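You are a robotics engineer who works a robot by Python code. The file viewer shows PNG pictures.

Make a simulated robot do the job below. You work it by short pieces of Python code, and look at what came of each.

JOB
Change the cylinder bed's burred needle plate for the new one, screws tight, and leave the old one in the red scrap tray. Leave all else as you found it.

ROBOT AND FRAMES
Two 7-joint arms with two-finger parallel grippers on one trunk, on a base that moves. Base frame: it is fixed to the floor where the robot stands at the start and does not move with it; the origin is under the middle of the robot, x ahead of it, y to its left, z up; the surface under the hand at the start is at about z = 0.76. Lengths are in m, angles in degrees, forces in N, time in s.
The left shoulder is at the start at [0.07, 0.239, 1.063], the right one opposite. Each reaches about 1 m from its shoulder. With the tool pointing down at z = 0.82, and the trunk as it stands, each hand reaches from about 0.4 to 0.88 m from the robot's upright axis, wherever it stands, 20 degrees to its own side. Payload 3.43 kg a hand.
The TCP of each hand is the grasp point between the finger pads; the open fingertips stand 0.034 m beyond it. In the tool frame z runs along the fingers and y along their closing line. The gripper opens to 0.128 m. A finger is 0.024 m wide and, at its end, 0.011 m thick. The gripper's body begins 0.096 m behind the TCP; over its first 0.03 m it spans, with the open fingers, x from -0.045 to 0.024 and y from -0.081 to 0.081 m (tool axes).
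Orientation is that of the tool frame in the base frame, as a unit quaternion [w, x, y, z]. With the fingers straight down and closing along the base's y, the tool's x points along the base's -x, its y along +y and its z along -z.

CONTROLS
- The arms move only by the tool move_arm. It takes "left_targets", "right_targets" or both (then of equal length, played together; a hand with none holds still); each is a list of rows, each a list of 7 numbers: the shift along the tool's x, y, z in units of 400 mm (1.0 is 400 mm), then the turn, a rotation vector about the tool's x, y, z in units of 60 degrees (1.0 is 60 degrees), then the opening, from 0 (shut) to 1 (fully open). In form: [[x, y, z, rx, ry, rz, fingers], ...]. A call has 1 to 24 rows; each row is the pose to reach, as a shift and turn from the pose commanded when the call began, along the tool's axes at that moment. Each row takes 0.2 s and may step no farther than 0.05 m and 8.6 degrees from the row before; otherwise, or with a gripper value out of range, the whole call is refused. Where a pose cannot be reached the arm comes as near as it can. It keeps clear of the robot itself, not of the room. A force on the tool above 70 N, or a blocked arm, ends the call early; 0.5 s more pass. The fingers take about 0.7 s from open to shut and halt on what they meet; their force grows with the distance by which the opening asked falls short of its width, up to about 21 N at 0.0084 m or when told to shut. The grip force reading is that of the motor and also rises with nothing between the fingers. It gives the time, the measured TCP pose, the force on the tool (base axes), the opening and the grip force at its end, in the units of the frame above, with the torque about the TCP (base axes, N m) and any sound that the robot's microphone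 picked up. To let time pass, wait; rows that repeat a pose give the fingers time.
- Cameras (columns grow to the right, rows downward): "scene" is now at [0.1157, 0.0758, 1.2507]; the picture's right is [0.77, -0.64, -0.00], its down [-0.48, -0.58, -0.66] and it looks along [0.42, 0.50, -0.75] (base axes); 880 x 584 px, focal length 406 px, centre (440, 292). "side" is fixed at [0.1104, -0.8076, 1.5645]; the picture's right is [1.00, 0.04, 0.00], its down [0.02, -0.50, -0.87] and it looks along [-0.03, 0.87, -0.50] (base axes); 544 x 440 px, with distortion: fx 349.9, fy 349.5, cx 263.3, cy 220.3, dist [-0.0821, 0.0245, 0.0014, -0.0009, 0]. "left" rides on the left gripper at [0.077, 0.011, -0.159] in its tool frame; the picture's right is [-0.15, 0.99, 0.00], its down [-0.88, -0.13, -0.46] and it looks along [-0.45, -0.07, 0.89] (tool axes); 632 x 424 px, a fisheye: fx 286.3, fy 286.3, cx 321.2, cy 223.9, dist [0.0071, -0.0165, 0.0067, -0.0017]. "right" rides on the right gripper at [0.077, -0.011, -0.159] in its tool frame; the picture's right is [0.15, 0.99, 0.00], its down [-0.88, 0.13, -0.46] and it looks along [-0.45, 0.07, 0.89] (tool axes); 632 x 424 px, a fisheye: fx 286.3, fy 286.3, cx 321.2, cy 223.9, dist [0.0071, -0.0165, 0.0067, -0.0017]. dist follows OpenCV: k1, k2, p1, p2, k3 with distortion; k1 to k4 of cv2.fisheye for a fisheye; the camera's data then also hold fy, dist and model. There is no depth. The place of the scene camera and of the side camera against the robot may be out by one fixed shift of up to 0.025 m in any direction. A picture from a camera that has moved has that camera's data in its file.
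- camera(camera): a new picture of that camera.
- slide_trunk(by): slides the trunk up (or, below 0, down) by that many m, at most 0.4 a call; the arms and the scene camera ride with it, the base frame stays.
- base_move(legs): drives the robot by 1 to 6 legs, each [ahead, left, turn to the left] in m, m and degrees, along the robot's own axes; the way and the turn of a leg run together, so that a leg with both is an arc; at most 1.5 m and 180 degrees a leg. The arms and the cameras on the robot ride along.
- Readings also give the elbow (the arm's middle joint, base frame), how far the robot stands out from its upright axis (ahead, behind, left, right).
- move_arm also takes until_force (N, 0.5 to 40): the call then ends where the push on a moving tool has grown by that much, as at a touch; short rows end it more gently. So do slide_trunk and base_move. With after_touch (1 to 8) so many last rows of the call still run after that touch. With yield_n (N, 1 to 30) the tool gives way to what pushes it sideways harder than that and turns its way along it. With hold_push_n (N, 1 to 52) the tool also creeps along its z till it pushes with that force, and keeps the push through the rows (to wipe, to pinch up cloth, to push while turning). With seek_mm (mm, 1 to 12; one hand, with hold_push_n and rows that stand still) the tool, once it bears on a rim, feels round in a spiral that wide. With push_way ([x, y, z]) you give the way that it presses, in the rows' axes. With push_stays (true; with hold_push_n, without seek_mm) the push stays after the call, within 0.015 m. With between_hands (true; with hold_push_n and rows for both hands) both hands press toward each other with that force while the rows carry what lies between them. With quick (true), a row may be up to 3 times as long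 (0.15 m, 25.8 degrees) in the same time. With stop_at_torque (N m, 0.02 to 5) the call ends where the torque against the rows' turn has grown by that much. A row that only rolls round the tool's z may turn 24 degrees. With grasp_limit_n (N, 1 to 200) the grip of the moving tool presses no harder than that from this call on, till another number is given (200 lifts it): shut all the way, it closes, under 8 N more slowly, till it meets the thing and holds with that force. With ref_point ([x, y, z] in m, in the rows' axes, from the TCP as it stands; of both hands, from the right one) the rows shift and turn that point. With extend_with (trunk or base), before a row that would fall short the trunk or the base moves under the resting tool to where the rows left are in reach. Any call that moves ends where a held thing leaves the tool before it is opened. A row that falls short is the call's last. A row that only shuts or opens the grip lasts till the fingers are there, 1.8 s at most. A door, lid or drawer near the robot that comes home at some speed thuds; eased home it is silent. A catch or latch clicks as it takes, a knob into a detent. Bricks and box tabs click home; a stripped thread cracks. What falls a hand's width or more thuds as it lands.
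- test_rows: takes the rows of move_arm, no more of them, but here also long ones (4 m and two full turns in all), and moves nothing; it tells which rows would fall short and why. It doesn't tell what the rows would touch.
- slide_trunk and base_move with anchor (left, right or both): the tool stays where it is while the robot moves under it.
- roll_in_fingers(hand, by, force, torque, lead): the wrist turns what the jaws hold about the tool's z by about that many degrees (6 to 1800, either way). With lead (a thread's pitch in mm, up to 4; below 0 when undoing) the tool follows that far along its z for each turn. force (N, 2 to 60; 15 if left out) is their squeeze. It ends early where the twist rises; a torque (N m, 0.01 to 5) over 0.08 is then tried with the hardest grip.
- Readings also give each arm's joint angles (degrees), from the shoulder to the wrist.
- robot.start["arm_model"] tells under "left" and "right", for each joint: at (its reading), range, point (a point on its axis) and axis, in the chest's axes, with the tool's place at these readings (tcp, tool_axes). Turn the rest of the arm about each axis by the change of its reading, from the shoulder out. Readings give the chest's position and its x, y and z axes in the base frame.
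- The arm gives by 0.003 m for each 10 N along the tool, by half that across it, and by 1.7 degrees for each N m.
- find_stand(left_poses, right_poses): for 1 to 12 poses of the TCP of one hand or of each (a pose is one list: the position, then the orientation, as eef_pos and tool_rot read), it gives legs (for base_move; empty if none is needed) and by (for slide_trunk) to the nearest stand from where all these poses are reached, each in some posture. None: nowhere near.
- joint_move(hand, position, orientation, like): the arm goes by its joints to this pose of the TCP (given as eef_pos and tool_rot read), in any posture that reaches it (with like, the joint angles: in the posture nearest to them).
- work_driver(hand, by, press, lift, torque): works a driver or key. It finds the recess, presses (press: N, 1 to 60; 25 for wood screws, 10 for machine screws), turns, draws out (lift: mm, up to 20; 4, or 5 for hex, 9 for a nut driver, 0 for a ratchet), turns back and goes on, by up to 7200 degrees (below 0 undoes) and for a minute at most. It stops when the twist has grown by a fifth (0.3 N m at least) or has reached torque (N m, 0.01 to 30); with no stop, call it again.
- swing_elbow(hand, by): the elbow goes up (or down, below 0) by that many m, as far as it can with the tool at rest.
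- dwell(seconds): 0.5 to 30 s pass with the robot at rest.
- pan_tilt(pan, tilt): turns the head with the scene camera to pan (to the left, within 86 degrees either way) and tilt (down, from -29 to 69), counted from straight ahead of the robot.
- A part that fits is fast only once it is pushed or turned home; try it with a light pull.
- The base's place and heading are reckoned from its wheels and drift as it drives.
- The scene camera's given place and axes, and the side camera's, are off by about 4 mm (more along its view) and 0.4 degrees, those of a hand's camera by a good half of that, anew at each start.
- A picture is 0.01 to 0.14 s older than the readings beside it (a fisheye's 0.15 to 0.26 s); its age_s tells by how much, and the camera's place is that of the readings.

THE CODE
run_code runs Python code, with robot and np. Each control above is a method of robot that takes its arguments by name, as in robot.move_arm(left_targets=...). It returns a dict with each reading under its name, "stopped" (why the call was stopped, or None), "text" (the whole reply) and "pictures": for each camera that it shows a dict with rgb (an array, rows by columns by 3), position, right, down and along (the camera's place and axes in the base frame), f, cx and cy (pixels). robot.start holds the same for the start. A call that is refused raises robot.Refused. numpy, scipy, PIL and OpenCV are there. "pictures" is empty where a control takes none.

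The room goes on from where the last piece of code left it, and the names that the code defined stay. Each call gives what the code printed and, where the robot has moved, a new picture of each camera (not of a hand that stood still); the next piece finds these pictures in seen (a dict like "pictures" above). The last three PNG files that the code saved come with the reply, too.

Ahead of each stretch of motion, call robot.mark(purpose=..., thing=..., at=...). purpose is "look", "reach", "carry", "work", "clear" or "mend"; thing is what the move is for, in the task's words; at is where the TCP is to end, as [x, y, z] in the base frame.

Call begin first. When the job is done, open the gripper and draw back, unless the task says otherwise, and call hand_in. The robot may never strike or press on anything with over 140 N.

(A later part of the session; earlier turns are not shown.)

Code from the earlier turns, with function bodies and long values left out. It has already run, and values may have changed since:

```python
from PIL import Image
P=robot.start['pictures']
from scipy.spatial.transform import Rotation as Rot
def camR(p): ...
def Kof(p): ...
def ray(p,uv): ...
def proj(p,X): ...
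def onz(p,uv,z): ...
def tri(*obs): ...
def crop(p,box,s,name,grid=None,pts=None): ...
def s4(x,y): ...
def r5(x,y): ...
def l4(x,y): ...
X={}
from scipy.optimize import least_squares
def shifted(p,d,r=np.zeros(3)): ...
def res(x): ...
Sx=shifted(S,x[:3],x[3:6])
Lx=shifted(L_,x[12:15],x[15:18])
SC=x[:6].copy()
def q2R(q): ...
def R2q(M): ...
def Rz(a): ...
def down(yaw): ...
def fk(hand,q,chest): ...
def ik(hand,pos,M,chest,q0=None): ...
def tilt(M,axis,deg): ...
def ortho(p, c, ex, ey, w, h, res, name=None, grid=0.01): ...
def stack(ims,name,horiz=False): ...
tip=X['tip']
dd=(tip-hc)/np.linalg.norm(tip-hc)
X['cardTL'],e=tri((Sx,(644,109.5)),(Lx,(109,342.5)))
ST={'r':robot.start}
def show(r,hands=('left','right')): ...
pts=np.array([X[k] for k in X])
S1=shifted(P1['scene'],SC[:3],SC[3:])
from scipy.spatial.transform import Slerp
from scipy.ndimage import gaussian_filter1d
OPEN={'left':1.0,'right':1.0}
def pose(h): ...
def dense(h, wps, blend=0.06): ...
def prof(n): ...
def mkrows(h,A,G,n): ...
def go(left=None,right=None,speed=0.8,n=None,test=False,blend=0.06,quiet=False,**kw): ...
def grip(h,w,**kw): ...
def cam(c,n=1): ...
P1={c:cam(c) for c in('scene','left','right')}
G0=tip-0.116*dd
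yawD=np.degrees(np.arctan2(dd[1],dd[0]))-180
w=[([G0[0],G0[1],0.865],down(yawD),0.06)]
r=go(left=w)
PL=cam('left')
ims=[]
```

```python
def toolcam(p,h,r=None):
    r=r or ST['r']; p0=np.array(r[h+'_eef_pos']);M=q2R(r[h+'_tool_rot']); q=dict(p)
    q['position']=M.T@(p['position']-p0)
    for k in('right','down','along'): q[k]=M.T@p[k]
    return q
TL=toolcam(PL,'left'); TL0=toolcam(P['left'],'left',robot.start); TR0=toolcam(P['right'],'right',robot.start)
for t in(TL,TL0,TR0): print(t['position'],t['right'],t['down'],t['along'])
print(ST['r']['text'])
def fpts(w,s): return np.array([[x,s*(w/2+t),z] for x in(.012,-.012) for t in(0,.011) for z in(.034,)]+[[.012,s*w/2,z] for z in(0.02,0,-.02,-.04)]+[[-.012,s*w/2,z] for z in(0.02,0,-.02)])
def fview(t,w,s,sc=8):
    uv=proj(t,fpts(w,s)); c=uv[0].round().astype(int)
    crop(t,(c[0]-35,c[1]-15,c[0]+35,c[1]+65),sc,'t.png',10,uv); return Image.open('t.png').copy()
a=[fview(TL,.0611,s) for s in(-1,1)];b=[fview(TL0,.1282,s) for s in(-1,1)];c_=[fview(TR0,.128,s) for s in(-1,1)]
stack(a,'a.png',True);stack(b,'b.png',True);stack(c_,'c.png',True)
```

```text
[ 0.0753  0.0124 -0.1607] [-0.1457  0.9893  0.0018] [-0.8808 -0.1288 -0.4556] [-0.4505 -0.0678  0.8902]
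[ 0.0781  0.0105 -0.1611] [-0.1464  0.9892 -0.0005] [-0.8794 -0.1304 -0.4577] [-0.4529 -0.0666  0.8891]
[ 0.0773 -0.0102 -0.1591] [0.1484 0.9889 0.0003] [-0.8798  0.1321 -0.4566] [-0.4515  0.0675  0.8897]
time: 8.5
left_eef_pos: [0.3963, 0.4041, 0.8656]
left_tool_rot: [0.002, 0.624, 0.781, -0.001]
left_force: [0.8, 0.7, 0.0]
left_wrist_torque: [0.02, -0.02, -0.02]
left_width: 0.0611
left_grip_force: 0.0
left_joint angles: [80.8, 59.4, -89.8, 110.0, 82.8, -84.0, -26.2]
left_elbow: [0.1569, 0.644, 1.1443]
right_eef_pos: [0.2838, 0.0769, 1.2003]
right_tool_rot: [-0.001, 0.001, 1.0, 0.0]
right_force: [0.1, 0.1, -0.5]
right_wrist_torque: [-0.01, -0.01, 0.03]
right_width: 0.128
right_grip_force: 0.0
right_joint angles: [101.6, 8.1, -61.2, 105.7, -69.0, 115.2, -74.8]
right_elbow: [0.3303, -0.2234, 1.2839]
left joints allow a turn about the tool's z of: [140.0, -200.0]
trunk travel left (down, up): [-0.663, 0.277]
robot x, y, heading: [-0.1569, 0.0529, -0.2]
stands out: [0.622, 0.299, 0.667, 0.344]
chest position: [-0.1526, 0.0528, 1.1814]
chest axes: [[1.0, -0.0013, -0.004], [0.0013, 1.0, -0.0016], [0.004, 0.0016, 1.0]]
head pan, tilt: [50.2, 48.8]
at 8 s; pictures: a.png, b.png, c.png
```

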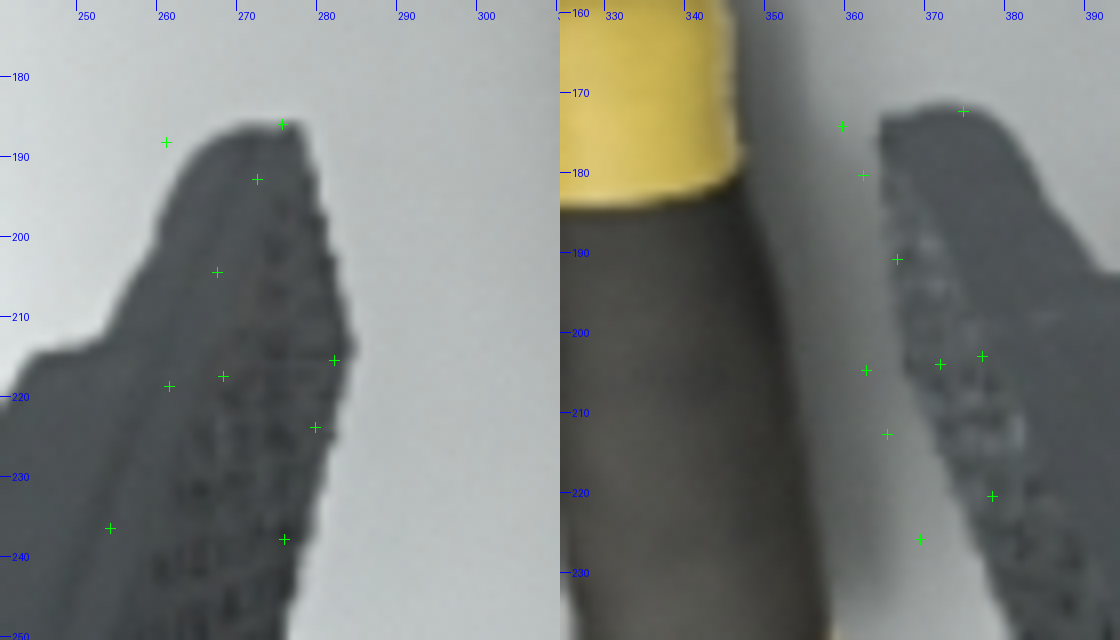

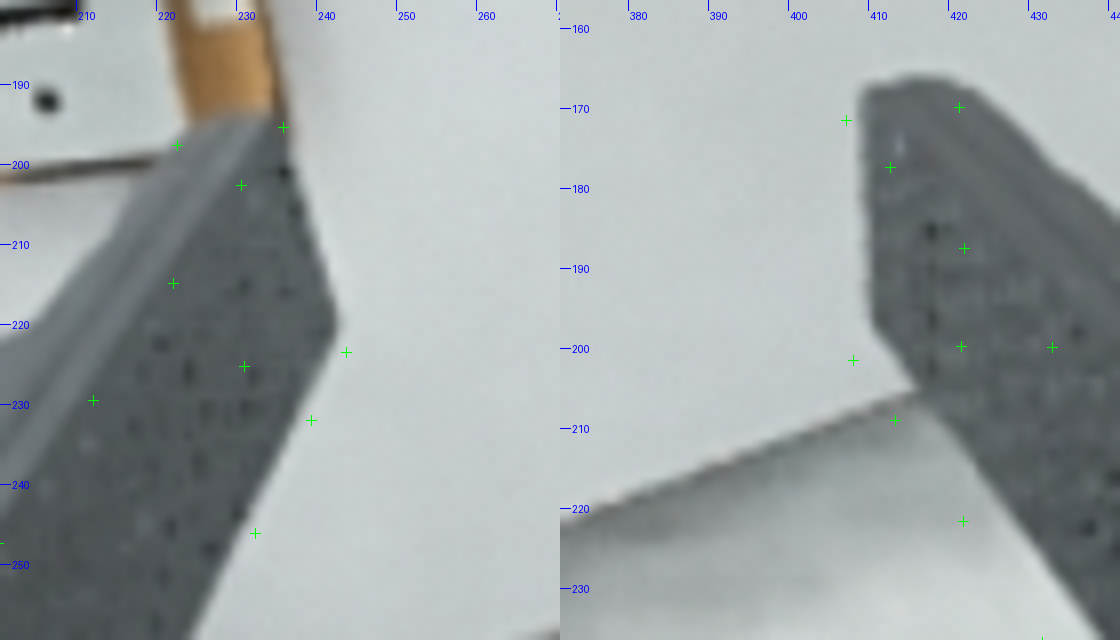

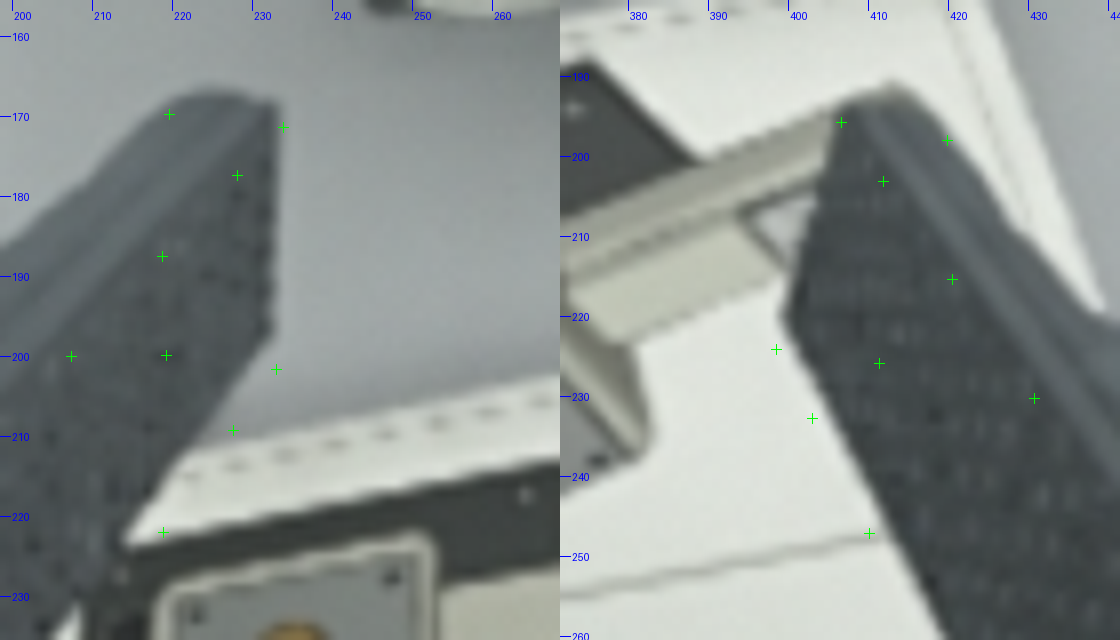

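```python
rr=robot.camera(camera='left'); print(rr['text']); print(rr.keys())
print(seen['left']['position'],PL['position'],rr['pictures']['left']['position'], r['pictures'].keys())
for k in r['pictures']: print(k,r['pictures'][k]['position'])
print(ST['r']['left_eef_pos'],ST['r']['left_tool_rot'])
CL=np.array([.077,.011,-.159])
p0,M=pose('left'); print(p0+M@CL)
cx_=np.array(ST['r']['chest axes']).T
pf,Mf,_=fk('left',ST['r']['left_joint angles'],np.zeros(3)); print(cx_@pf+ST['r']['chest position'])
```

```text
taken
dict_keys(['stopped', 'text', 'taken', 'pictures'])
[0.3915 0.4809 1.026 ] [0.3915 0.4809 1.026 ] [0.3915 0.4809 1.026 ] dict_keys([])
[0.3963, 0.4041, 0.8656] [0.002, 0.624, 0.781, -0.001]
[0.3897 0.4823 1.0243]
[0.3943 0.4014 0.8695]
at 8 s; pictures: none, as the robot has not moved
```

```python
def nomcam(ts,pos):
    q=dict(ts[0]); q['position']=np.array(pos)
    U,_,Vt=np.linalg.svd(sum(camR(t) for t in ts)); M=U@Vt
    q['right'],q['down'],q['along']=M.T; return q
NOM={'left':nomcam([TL,TL0],[.077,.011,-.159]),'right':nomcam([TR0],[.077,-.011,-.159])}
FO={'left':[([.012,-.0641,.034],(234.6,193.0)),([-.012,-.0641,.034],(242.9,220.0)),([.012,.0641,.034],(408.8,167.7)),([-.012,.0641,.034],(410.3,197.0)),
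([.012,-.03055,.034],(278.2,185.7)),([-.012,-.03055,.034],(284.8,214.0)),([.012,.03055,.034],(364.3,173.0)),([-.012,.03055,.034],(367.0,202.5))],
'right':[([.012,-.064,.034],(233.3,168.5)),([-.012,-.064,.034],(232.6,197.3)),([.012,.064,.034],(406.0,193.6)),([-.012,.064,.034],(398.9,220.3))]}
TC={}
for h in FO:
    def f(x):
        c=shifted(NOM[h],x[:3],x[3:]); return np.r_[np.concatenate([(proj(c,np.array(a))-b)/0.5 for a,b in FO[h]]),x[:3]/0.0018,x[3:]/0.003]
    s=least_squares(f,np.zeros(6)); TC[h]=shifted(NOM[h],s.x[:3],s.x[3:]); print(h,s.x,s.fun[:-6]*.5)
def tcam(h,p):
    q=dict(TC[h]); q['rgb']=p['rgb']; return q
def wcam(h,p,ps=None):
    p0,M=ps or pose(h); q=tcam(h,p); q['position']=p0+M@TC[h]['position']
    for k in('right','down','along'): q[k]=M@TC[h][k]
    return q
def campose(h,p):
    U,_,Vt=np.linalg.svd(camR(p)@camR(NOM[h]).T); M=U@Vt
    return p['position']-M@NOM[h]['position'],M
def rdpose(h,r=None):
    r=r or ST['r']; return np.array(r[h+'_eef_pos'],float),q2R(r[h+'_tool_rot'])
def mix(a,b,k):
    return a[0]+k*(b[0]-a[0]), Rot.from_rotvec(k*Rot.from_matrix(b[1]@a[1].T).as_rotvec()).as_matrix()@a[1]
EST={'left':mix(rdpose('left'),campose('left',PL),.5),'right':mix(rdpose('right'),campose('right',P1['right']),.5)}
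print(rdpose('left'),campose('left',PL))
def pose(h): return EST[h]
W=wcam('left',PL); LOG=[('left',PL,pose('left'))]
c=tip-0.1*dd; v=c-W['position']; ey=np.cross(dd,v); ey/=np.linalg.norm(ey)
ortho(W,c,dd,ey,.24,.06,.0002,'a.png')
```

```text
left [-0.0024 -0.0013  0.0004 -0.001  -0.0025  0.0031] [ 0.327  -0.9813  0.2173  0.6727  0.3913 -0.5287 -0.1181  0.8121  0.2302
 -0.9494  0.27    0.6239 -0.7998 -0.4123 -0.53    0.9764]
right [-0.0016  0.0013 -0.0009 -0.0001 -0.0017 -0.0014] [ 0.301  -0.6026 -0.0148  1.0105  0.3933 -0.9989 -0.6283  0.7558]
(array([0.3963, 0.4041, 0.8656]), array([[-0.2207,  0.9753,  0.0019],
       [ 0.9753,  0.2207, -0.0041],
       [-0.0044,  0.0009, -1.    ]])) (array([0.3979, 0.4029, 0.8672]), array([[-0.2211,  0.9752,  0.0007],
       [ 0.9752,  0.2211, -0.0029],
       [-0.003 ,  0.    , -1.    ]]))
at 8 s; pictures: a.png
```

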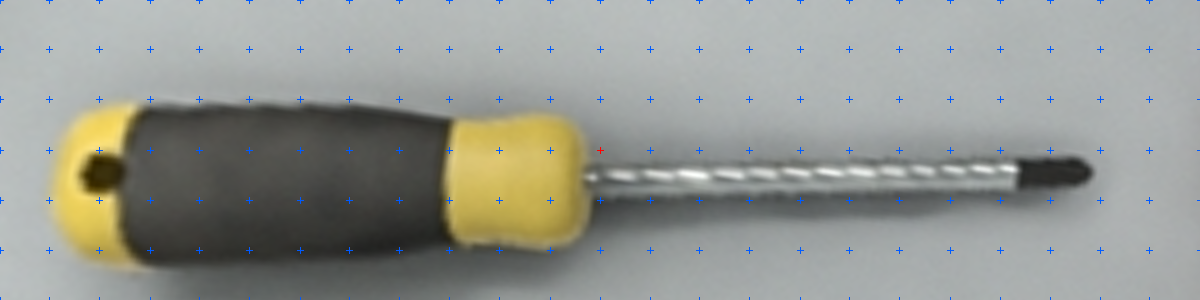

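```python
def go(left=None,right=None,speed=0.8,n=None,test=False,blend=0.06,quiet=False,**kw):
    D={h:dense(h,w,blend) for h,w in(('left',left),('right',right)) if w}
    Lm=max(d[2] for d in D.values())
    if n is None:
        n=2
        while np.diff(np.r_[0,prof(n)]).max()*Lm>speed and n<24: n+=1
    args={h+'_targets':mkrows(h,d[0],d[1],n) for h,d in D.items()}
    if test:
        print('rows',n,'maxstep',np.diff(np.r_[0,prof(n)]).max()*Lm); print(robot.test_rows(**args)['text']); return
    r=robot.move_arm(**args,**kw); ST['r']=r
    if not quiet: show(r,tuple(D))
    for h,d in D.items():
        OPEN[h]=args[h+'_targets'][-1][6]
        tg=(d[0][-1,:3],Rot.from_quat(d[0][-1,3:]).as_matrix()); m=rdpose(h)
        err=m[0]-tg[0]; ea=np.degrees(Rot.from_matrix(m[1]@tg[1].T).as_rotvec())
        if not quiet: print('   err mm',np.round(err*1000,1),'deg',np.round(ea,2))
        if r['stopped'] or np.linalg.norm(err)>0.005: EST[h]=m
        else: EST[h]=mix(tg,m,0.3 if d[2]>2.5 else 0)
    return r
def look(h,n=1,k=0.25):
    p=cam(h,n); EST[h]=mix(EST[h],campose(h,p),k); LOG.append((h,p,pose(h))); return wcam(h,p)
tipN=c+0.0985*dd-0.0045*ey; buttN=c-0.1098*dd-0.0074*ey; dN=(tipN-buttN)/np.linalg.norm(tipN-buttN)
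G0=tipN-0.119*dN; yawD=np.degrees(np.arctan2(dN[1],dN[0]))-180; print(tipN,buttN,G0,yawD)
DRV=(np.array([G0[0],G0[1],0.7985]),down(yawD))
robot.mark(purpose='reach',thing='screwdriver',at=DRV[0].tolist())
r=go(left=[(DRV[0],DRV[1],0.05)],speed=0.4)
r=grip('left',0)
W=look('left')
c=tipN-0.1*dN; v=c-W['position']; ey=np.cross(dN,v); ey/=np.linalg.norm(ey)
ortho(W,c,dN,ey,.24,.06,.0002,'a.png')
```

```text
[0.3788 0.5168 0.7665] [0.4272 0.3145 0.7775] [0.4064 0.4012 0.7728] -76.55923267480749
t 10.2 stopped None
  left [0.4073 0.4005 0.8   ] F [0.3, 0.2, 0.1] T [-0.02, 0.01, -0.01] w 0.049 g 0.2 q [74.7, 56.7, -91.3, 105.2, 77.8, -78.6, -26.9]
   left joints allow a turn about the tool's z of : [140.0, -200.0]
   err mm [ 0.9 -0.7  1.5] deg [-0.09  0.07 -0.37]
t 11.0 stopped None
  left [0.4077 0.4003 0.7996] F [-0.6, 1.3, 0.5] T [-0.01, -0.03, -0.02] w 0.0271 g 21.3 q [74.6, 56.6, -91.3, 105.2, 77.6, -78.6, -26.7]
   left_mean force : [-0.12, 0.1, 0.02]
   right_mean force : [0.22, -0.08, 0.18]
   left joints allow a turn about the tool's z of : [140.0, -200.0]
at 11 s; pictures: scene, left, side, a.png
```

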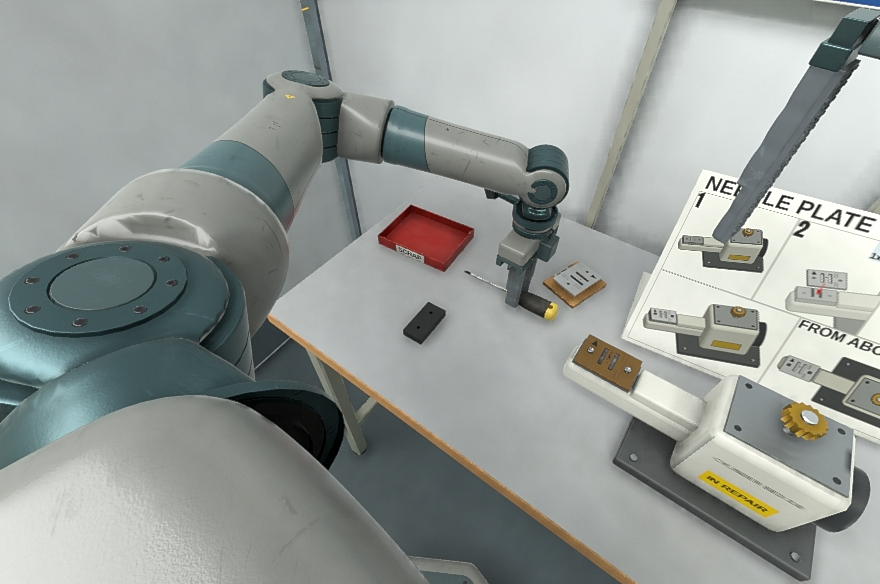

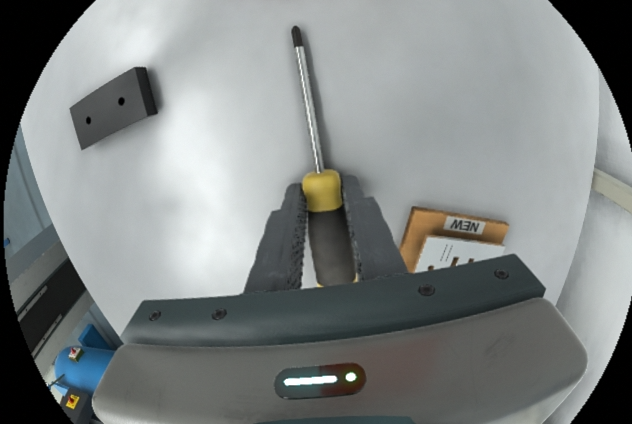

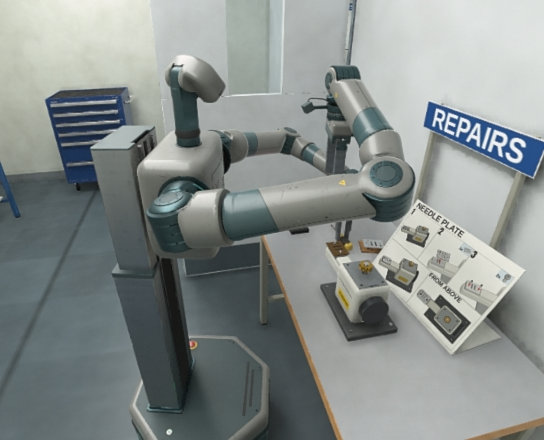

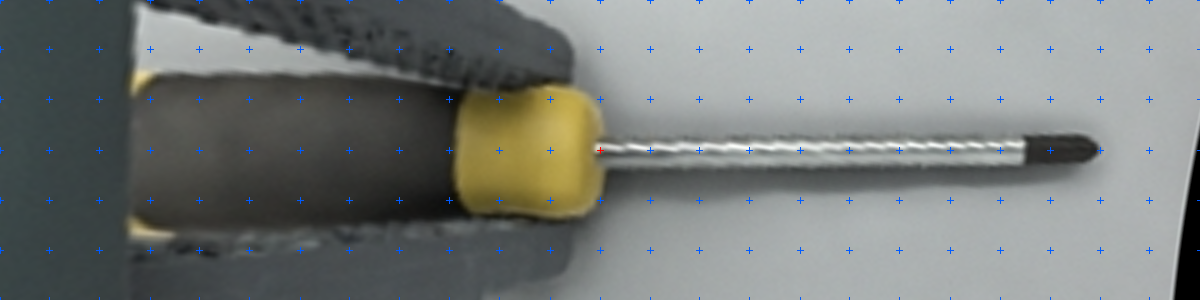

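```python
p0,M=pose('left'); DRV=(p0.copy(),M.copy()); tipL=M.T@(tipN-p0); dL=M.T@dN; print(tipL,dL)
PLgrip=LOG[-1][1]
MLh=tilt(down(-76.5),1,-42); dh=MLh@dL; print(dh)
Gh=np.array([.33,.33,1.00]); tiph=Gh+0.119*dh; pLh=tiph-MLh@tipL
xr=-MLh[:,1]; xr=xr-dh*(xr@dh); xr/=np.linalg.norm(xr); MRh=np.c_[xr,np.cross(dh,xr),dh]
pRpre=tiph-dh*(0.208+0.034+0.02); print(pLh,pRpre)
wl=[(p0+[0,0,.06],None,0),(pLh,MLh,0)]; wr=[(pRpre-dh*.05,MRh,.07),(pRpre,MRh,0.06)]
go(left=wl,right=wr,test=True)
robot.mark(purpose='carry',thing='screwdriver',at=pLh.tolist())
r=go(left=wl,right=wr,speed=.65)
WL=look('left');WR=look('right')
print(np.abs(WL['rgb'].astype(int)-PLgrip['rgb'])[170:260,305:340].mean())
p0,M=pose('left'); tiph=p0+M@tipL; dh=M@dL
ims=[]
for p in(WL,WR,shifted(cam('scene'),SC[:3],SC[3:])):
    c=tiph-0.1*dh; v=c-p['position']; ey=np.cross(dh,v); ey/=np.linalg.norm(ey); print(ey)
    ims.append(ortho(p,c,dh,ey,.24,.06,.0002))
stack(ims,'a.png')
```

```text
[ 0.1193 -0.0004  0.0326] [ 0.9986 -0.001   0.0534]
[-0.1658  0.6866 -0.7079]
[0.3262 0.3468 1.0198] [0.3537 0.2318 1.1012]
rows 12 maxstep 0.7179564124059482
every row is in reach
t 14.8 stopped None
  left [0.3275 0.3449 1.022 ] F [-0.3, 0.9, -0.7] T [-0.01, -0.03, 0.0] w 0.0271 g 21.2 q [76.9, 79.5, -72.3, 123.8, 114.6, -60.6, -37.6]
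  right [0.3538 0.2311 1.103 ] F [-0.1, -0.9, 0.3] T [-0.01, -0.02, 0.01] w 0.0606 g 0.0 q [80.4, 9.8, -63.2, 99.8, -83.0, 73.0, -106.4]
   left joints allow a turn about the tool's z of : [130.0, -210.0]
   right joints allow a turn about the tool's z of : [360.0, -60.0]
   err mm [ 1.3 -1.9  2.2] deg [0.25 0.23 0.17]
   err mm [ 0.1 -0.7  1.8] deg [-0.18  0.06  0.31]
17.11957671957672
[-0.9793 -0.1988  0.0393]
[ 0.2747 -0.6551 -0.7039]
[-0.2165 -0.7244 -0.6545]
at 15 s; pictures: scene, right, left, side, a.png
```

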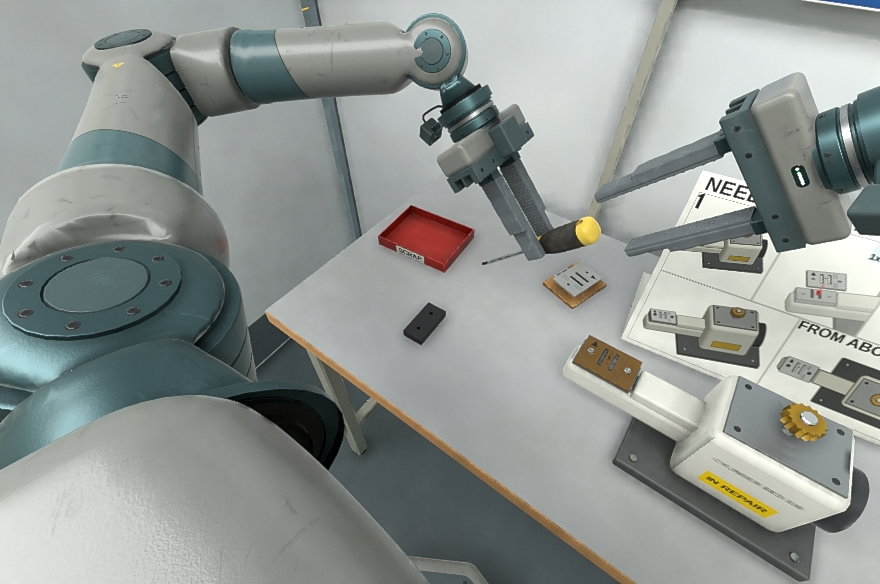

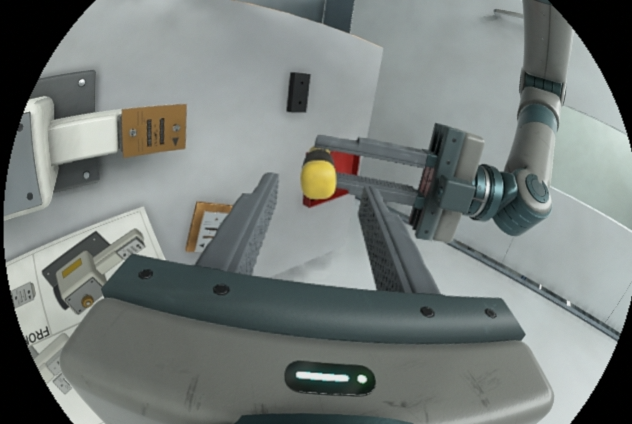

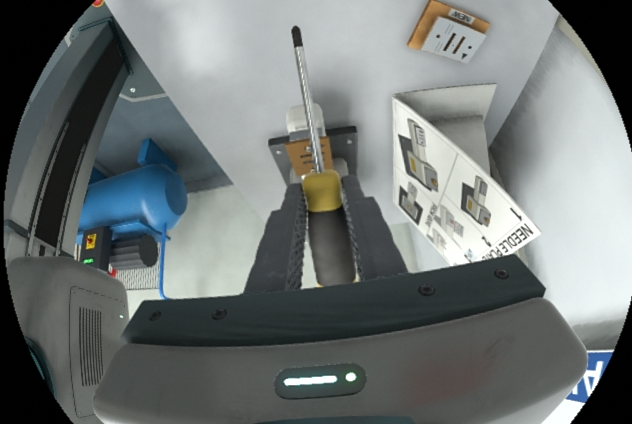

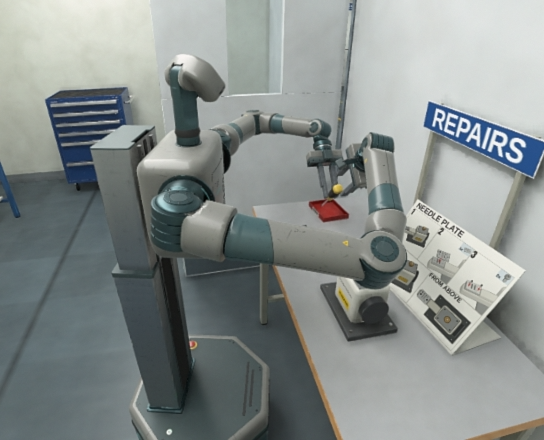

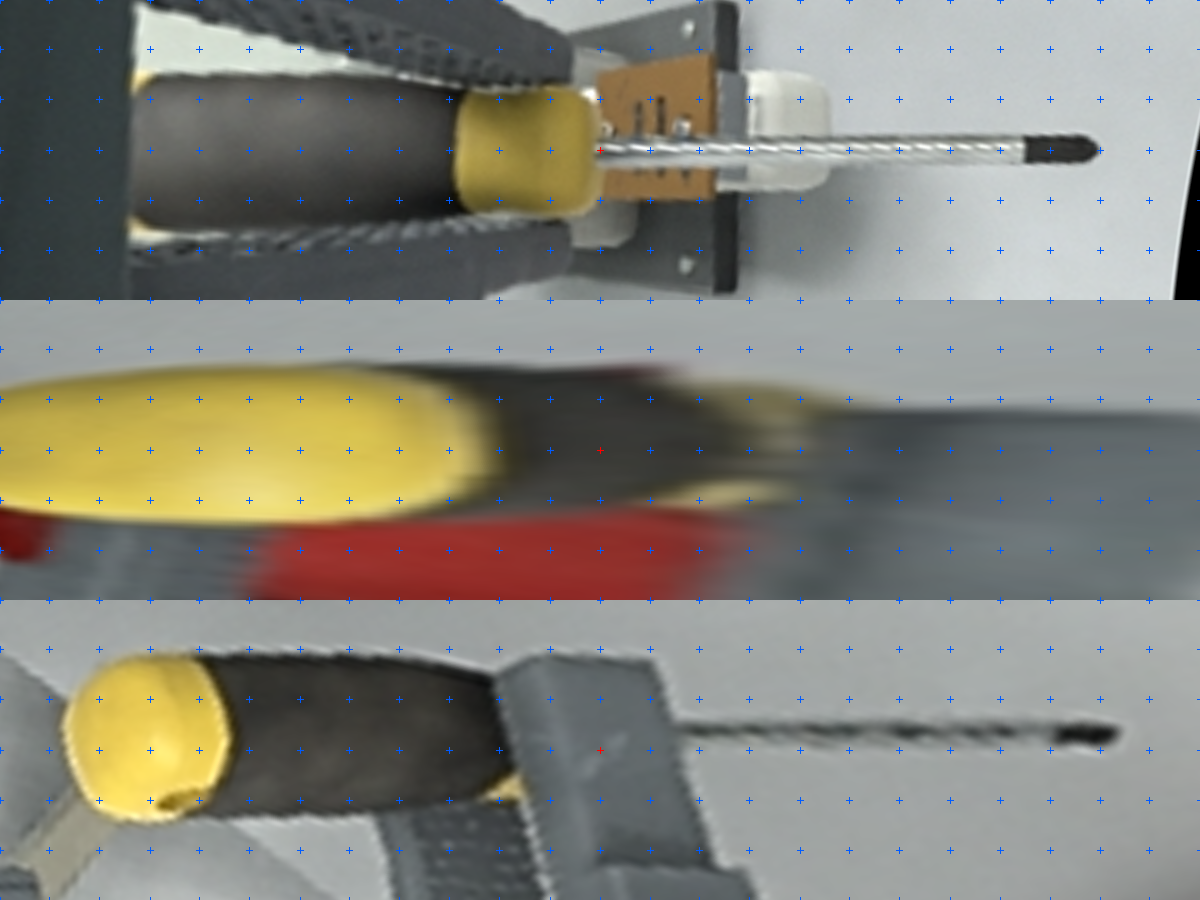

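```python
p0,M=pose('left'); w=.0271
pts=np.array([p0+M@np.array([x,s*(w/2+t),z]) for s in(-1,1) for x in(-.012,) for t in(0,.011) for z in(.034,0.0)])
pr,Mr=pose('right')
circ=np.array([tiph-dh*.19+.0165*(np.cos(a)*Mr[:,0]+np.sin(a)*Mr[:,1]) for a in np.linspace(0,6.28,13)])
crop(WR,(280,120,380,215),10,'a.png',10,proj(WR,np.r_[pts,circ]))
print(Mr.T@(tiph-pr),Mr.T@dh)
SS=shifted(cam('scene'),SC[:3],SC[3:]);w=.0606
ptr=np.array([pr+Mr@np.array([x,s*(w/2),z]) for s in(-1,1) for x in(-.012,.012) for z in(.034,)])
ptl=np.array([p0+M@np.array([x,-(.0271/2+t),.034]) for x in(-.012,.012) for t in(0,.011)])
crop(SS,(470,170,670,280),6,'b.png',10,proj(SS,np.r_[ptl,ptr,[tiph]]))
```

```text
[-0.0009  0.0007  0.2613] [-0.0004  0.0039  1.    ]
at 15 s; pictures: a.png, b.png
```

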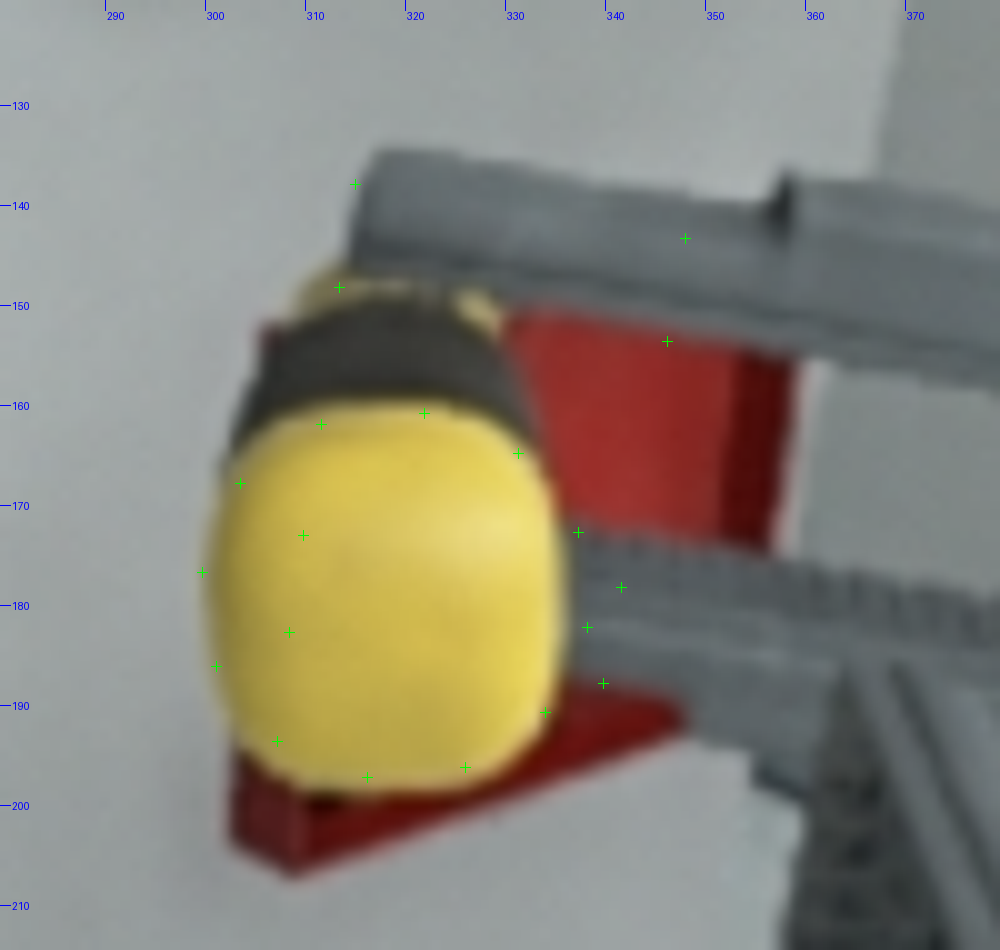

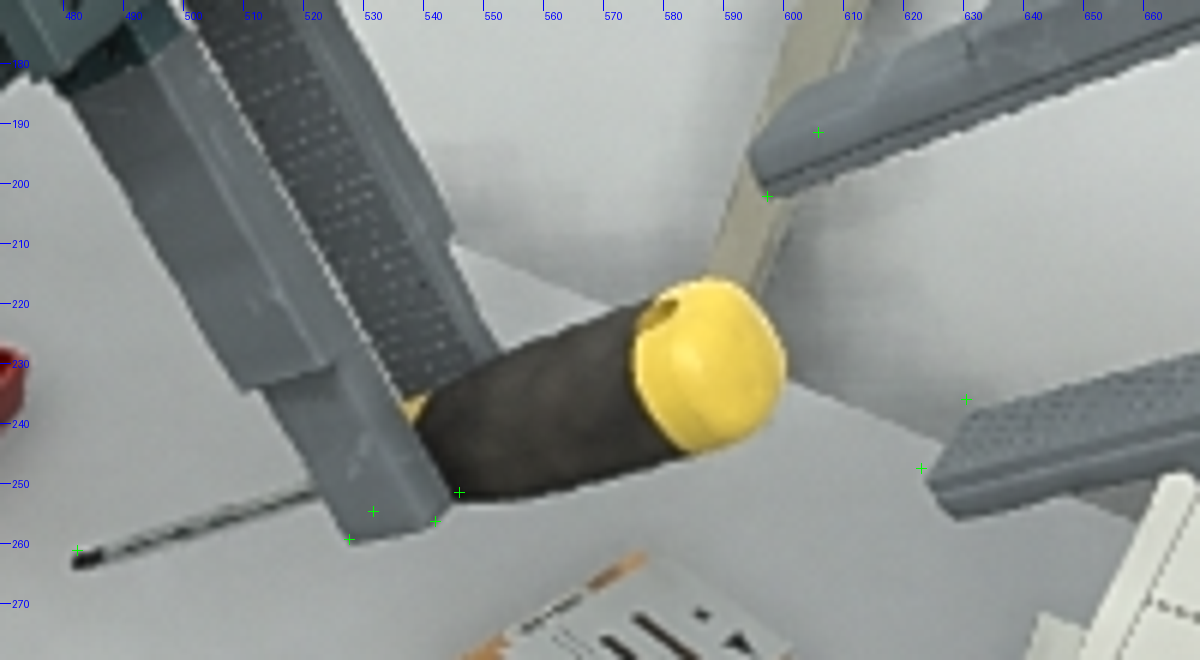

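```python
p0,M=pose('left'); tiph=p0+M@tipL; dh=M@dL
xr=-M[:,1]; xr=xr-dh*(xr@dh); xr/=np.linalg.norm(xr); MRh=np.c_[xr,np.cross(dh,xr),dh]
pRh=tiph-dh*0.173-0.0005*MRh[:,1]
robot.mark(purpose='reach',thing='screwdriver',at=pRh.tolist())
r=go(right=[(pRh,MRh,0.042)],speed=.4)
WL=look('left',k=0);WR=look('right',k=0)
ims=[]
for p in(WL,WR,shifted(cam('scene'),SC[:3],SC[3:])):
    c=tiph-0.15*dh; v=c-p['position']; ey=np.cross(dh,v); ey/=np.linalg.norm(ey); print(ey)
    ims.append(ortho(p,c,dh,ey,.14,.06,.000125))
stack(ims,'a.png')
pr,Mr=pose('right');w=ST['r']['right_width']
ptr=np.array([pr+Mr@np.array([x,w/2,z]) for x in(-.012,.012) for z in(.034,.02,0)])
crop(WL,(290,195,380,295),10,'b.png',10,proj(WL,ptr))
```

```text
t 16.6 stopped None
  right [0.3391 0.2932 1.0401] F [1.3, -0.3, 0.0] T [0.02, 0.01, 0.01] w 0.0429 g 0.0 q [76.1, 3.8, -68.6, 97.2, -90.8, 67.8, -105.1]
   right joints allow a turn about the tool's z of : [280.0, -60.0]
   err mm [-0.6  1.4  1.4] deg [-0.22  0.05 -0.25]
[-0.9793 -0.1988  0.0393]
[ 0.2937 -0.6487 -0.7021]
[-0.217  -0.7244 -0.6544]
at 17 s; pictures: scene, right, side, a.png, b.png
```

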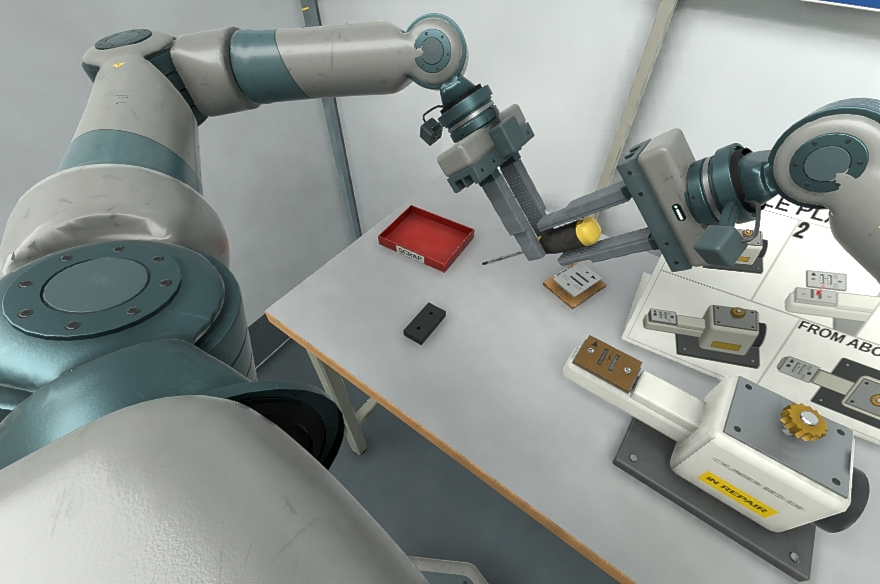

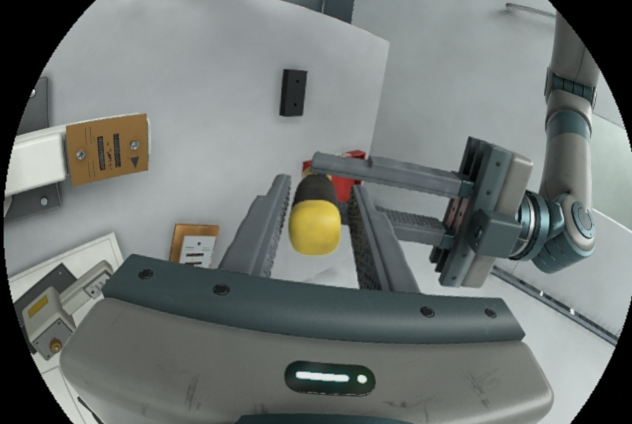

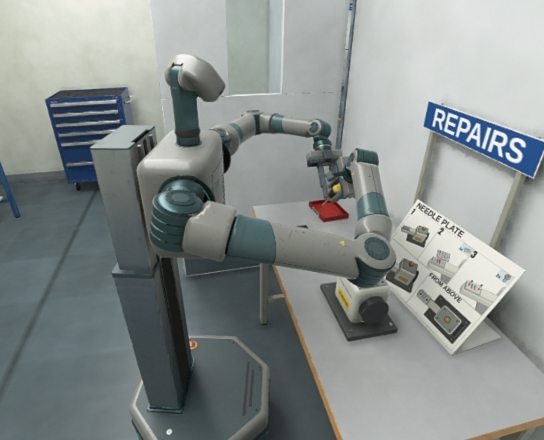

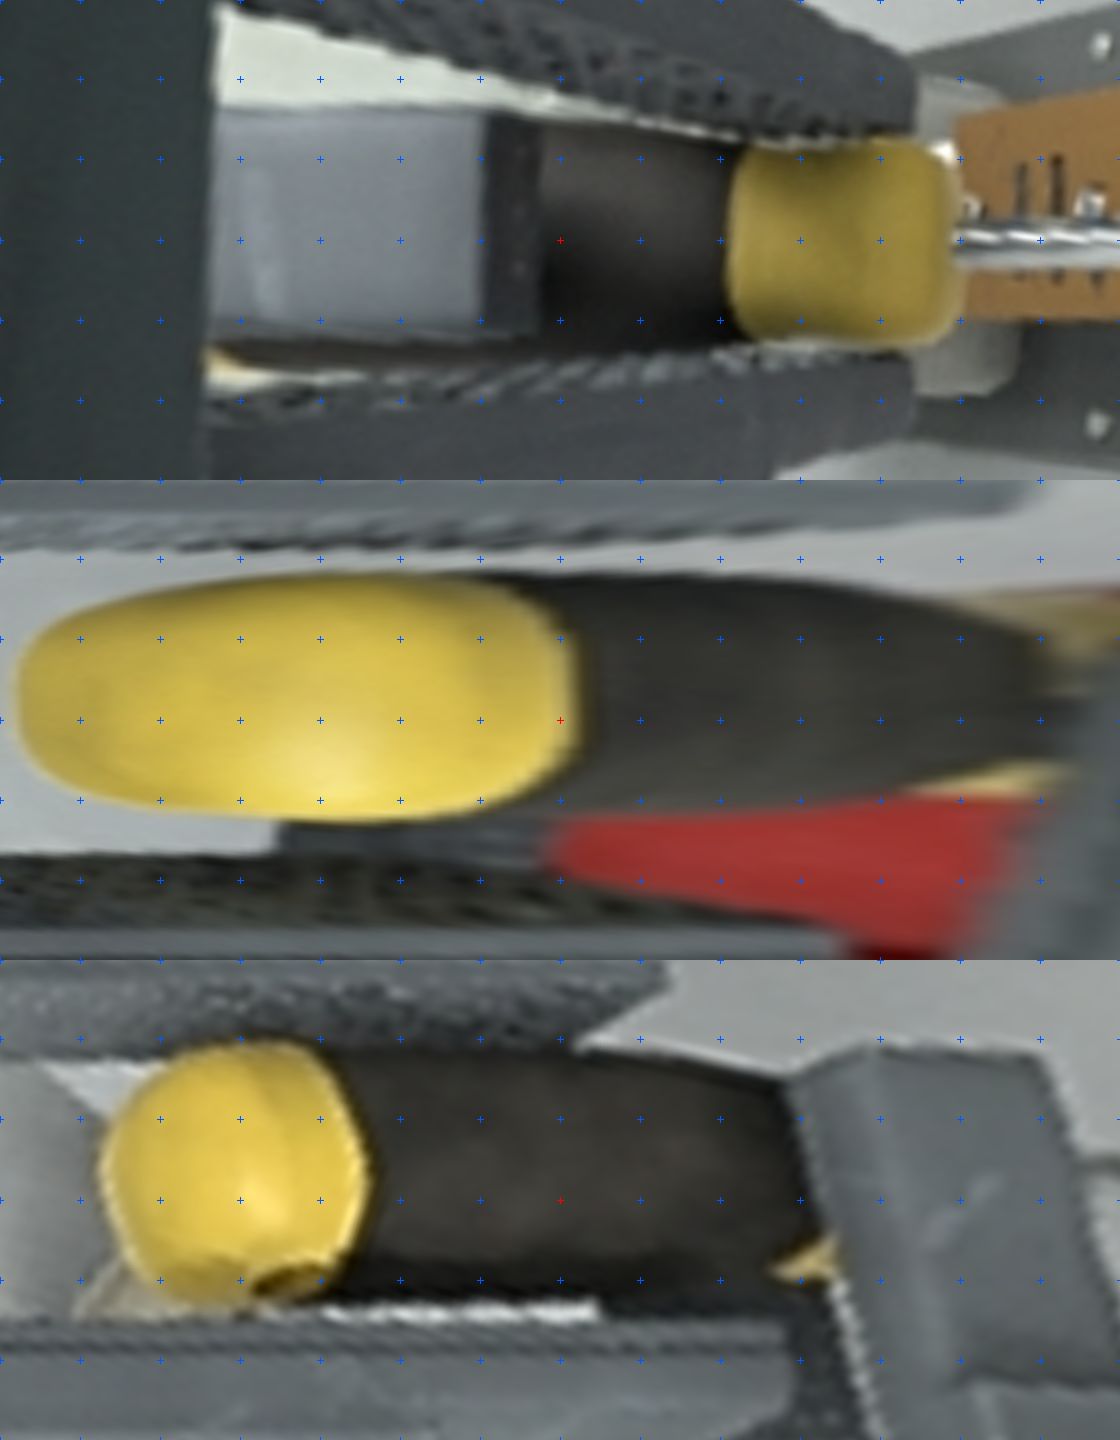

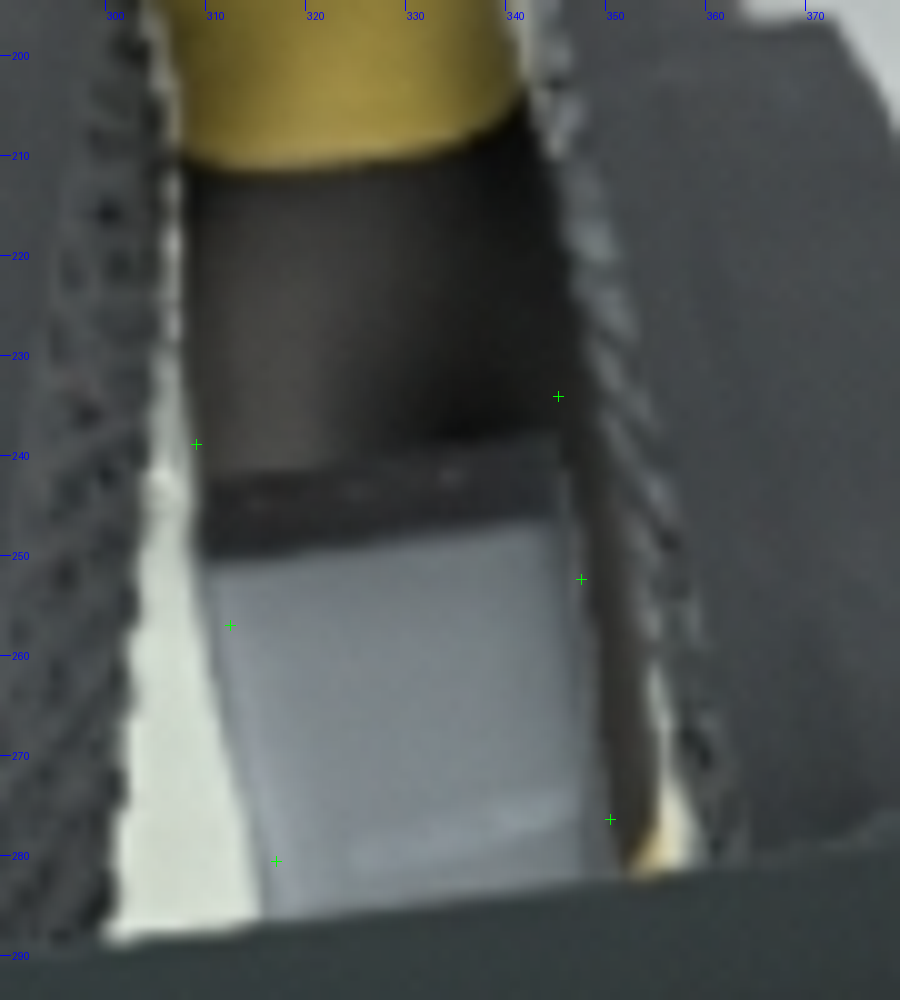

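```python
pr,Mr=pose('right')
pn=pr+Mr@np.array([-.0008,-.0025,.001])
r=go(right=[(pn,Mr,0.039)],n=2)
r=grip('right',0)
WL=look('left',k=0);WR=look('right',k=0)
ims=[]
for p in(WL,WR):
    c=tiph-0.1*dh; v=c-p['position']; ey=np.cross(dh,v); ey/=np.linalg.norm(ey)
    ims.append(ortho(p,c,dh,ey,.24,.06,.0002))
stack(ims,'a.png')
pr,Mr=pose('right');w=ST['r']['right_width']
crop(WL,(290,195,380,295),10,'b.png',10)
```

```text
t 17.4 stopped None
  right [0.3392 0.2902 1.0374] F [-0.4, -0.6, -0.5] T [0.0, 0.03, 0.03] w 0.0389 g 0.0 q [76.0, 3.9, -68.7, 97.1, -90.8, 67.7, -105.4]
   right joints allow a turn about the tool's z of : [280.0, -60.0]
   err mm [-1.5 -0.7  1.1] deg [-0.21 -0.06 -0.3 ]
t 18.0 stopped None
  right [0.3388 0.2897 1.0374] F [0.6, 0.6, 0.3] T [-0.05, 0.08, -0.03] w 0.0288 g 21.3 q [75.8, 4.1, -68.7, 97.5, -91.0, 67.5, -105.4]
   left_mean force : [-0.31, -0.79, -1.35]
   right_mean force : [0.5, 0.87, 0.44]
   right joints allow a turn about the tool's z of : [280.0, -60.0]
at 18 s; pictures: scene, right, side, a.png, b.png
```

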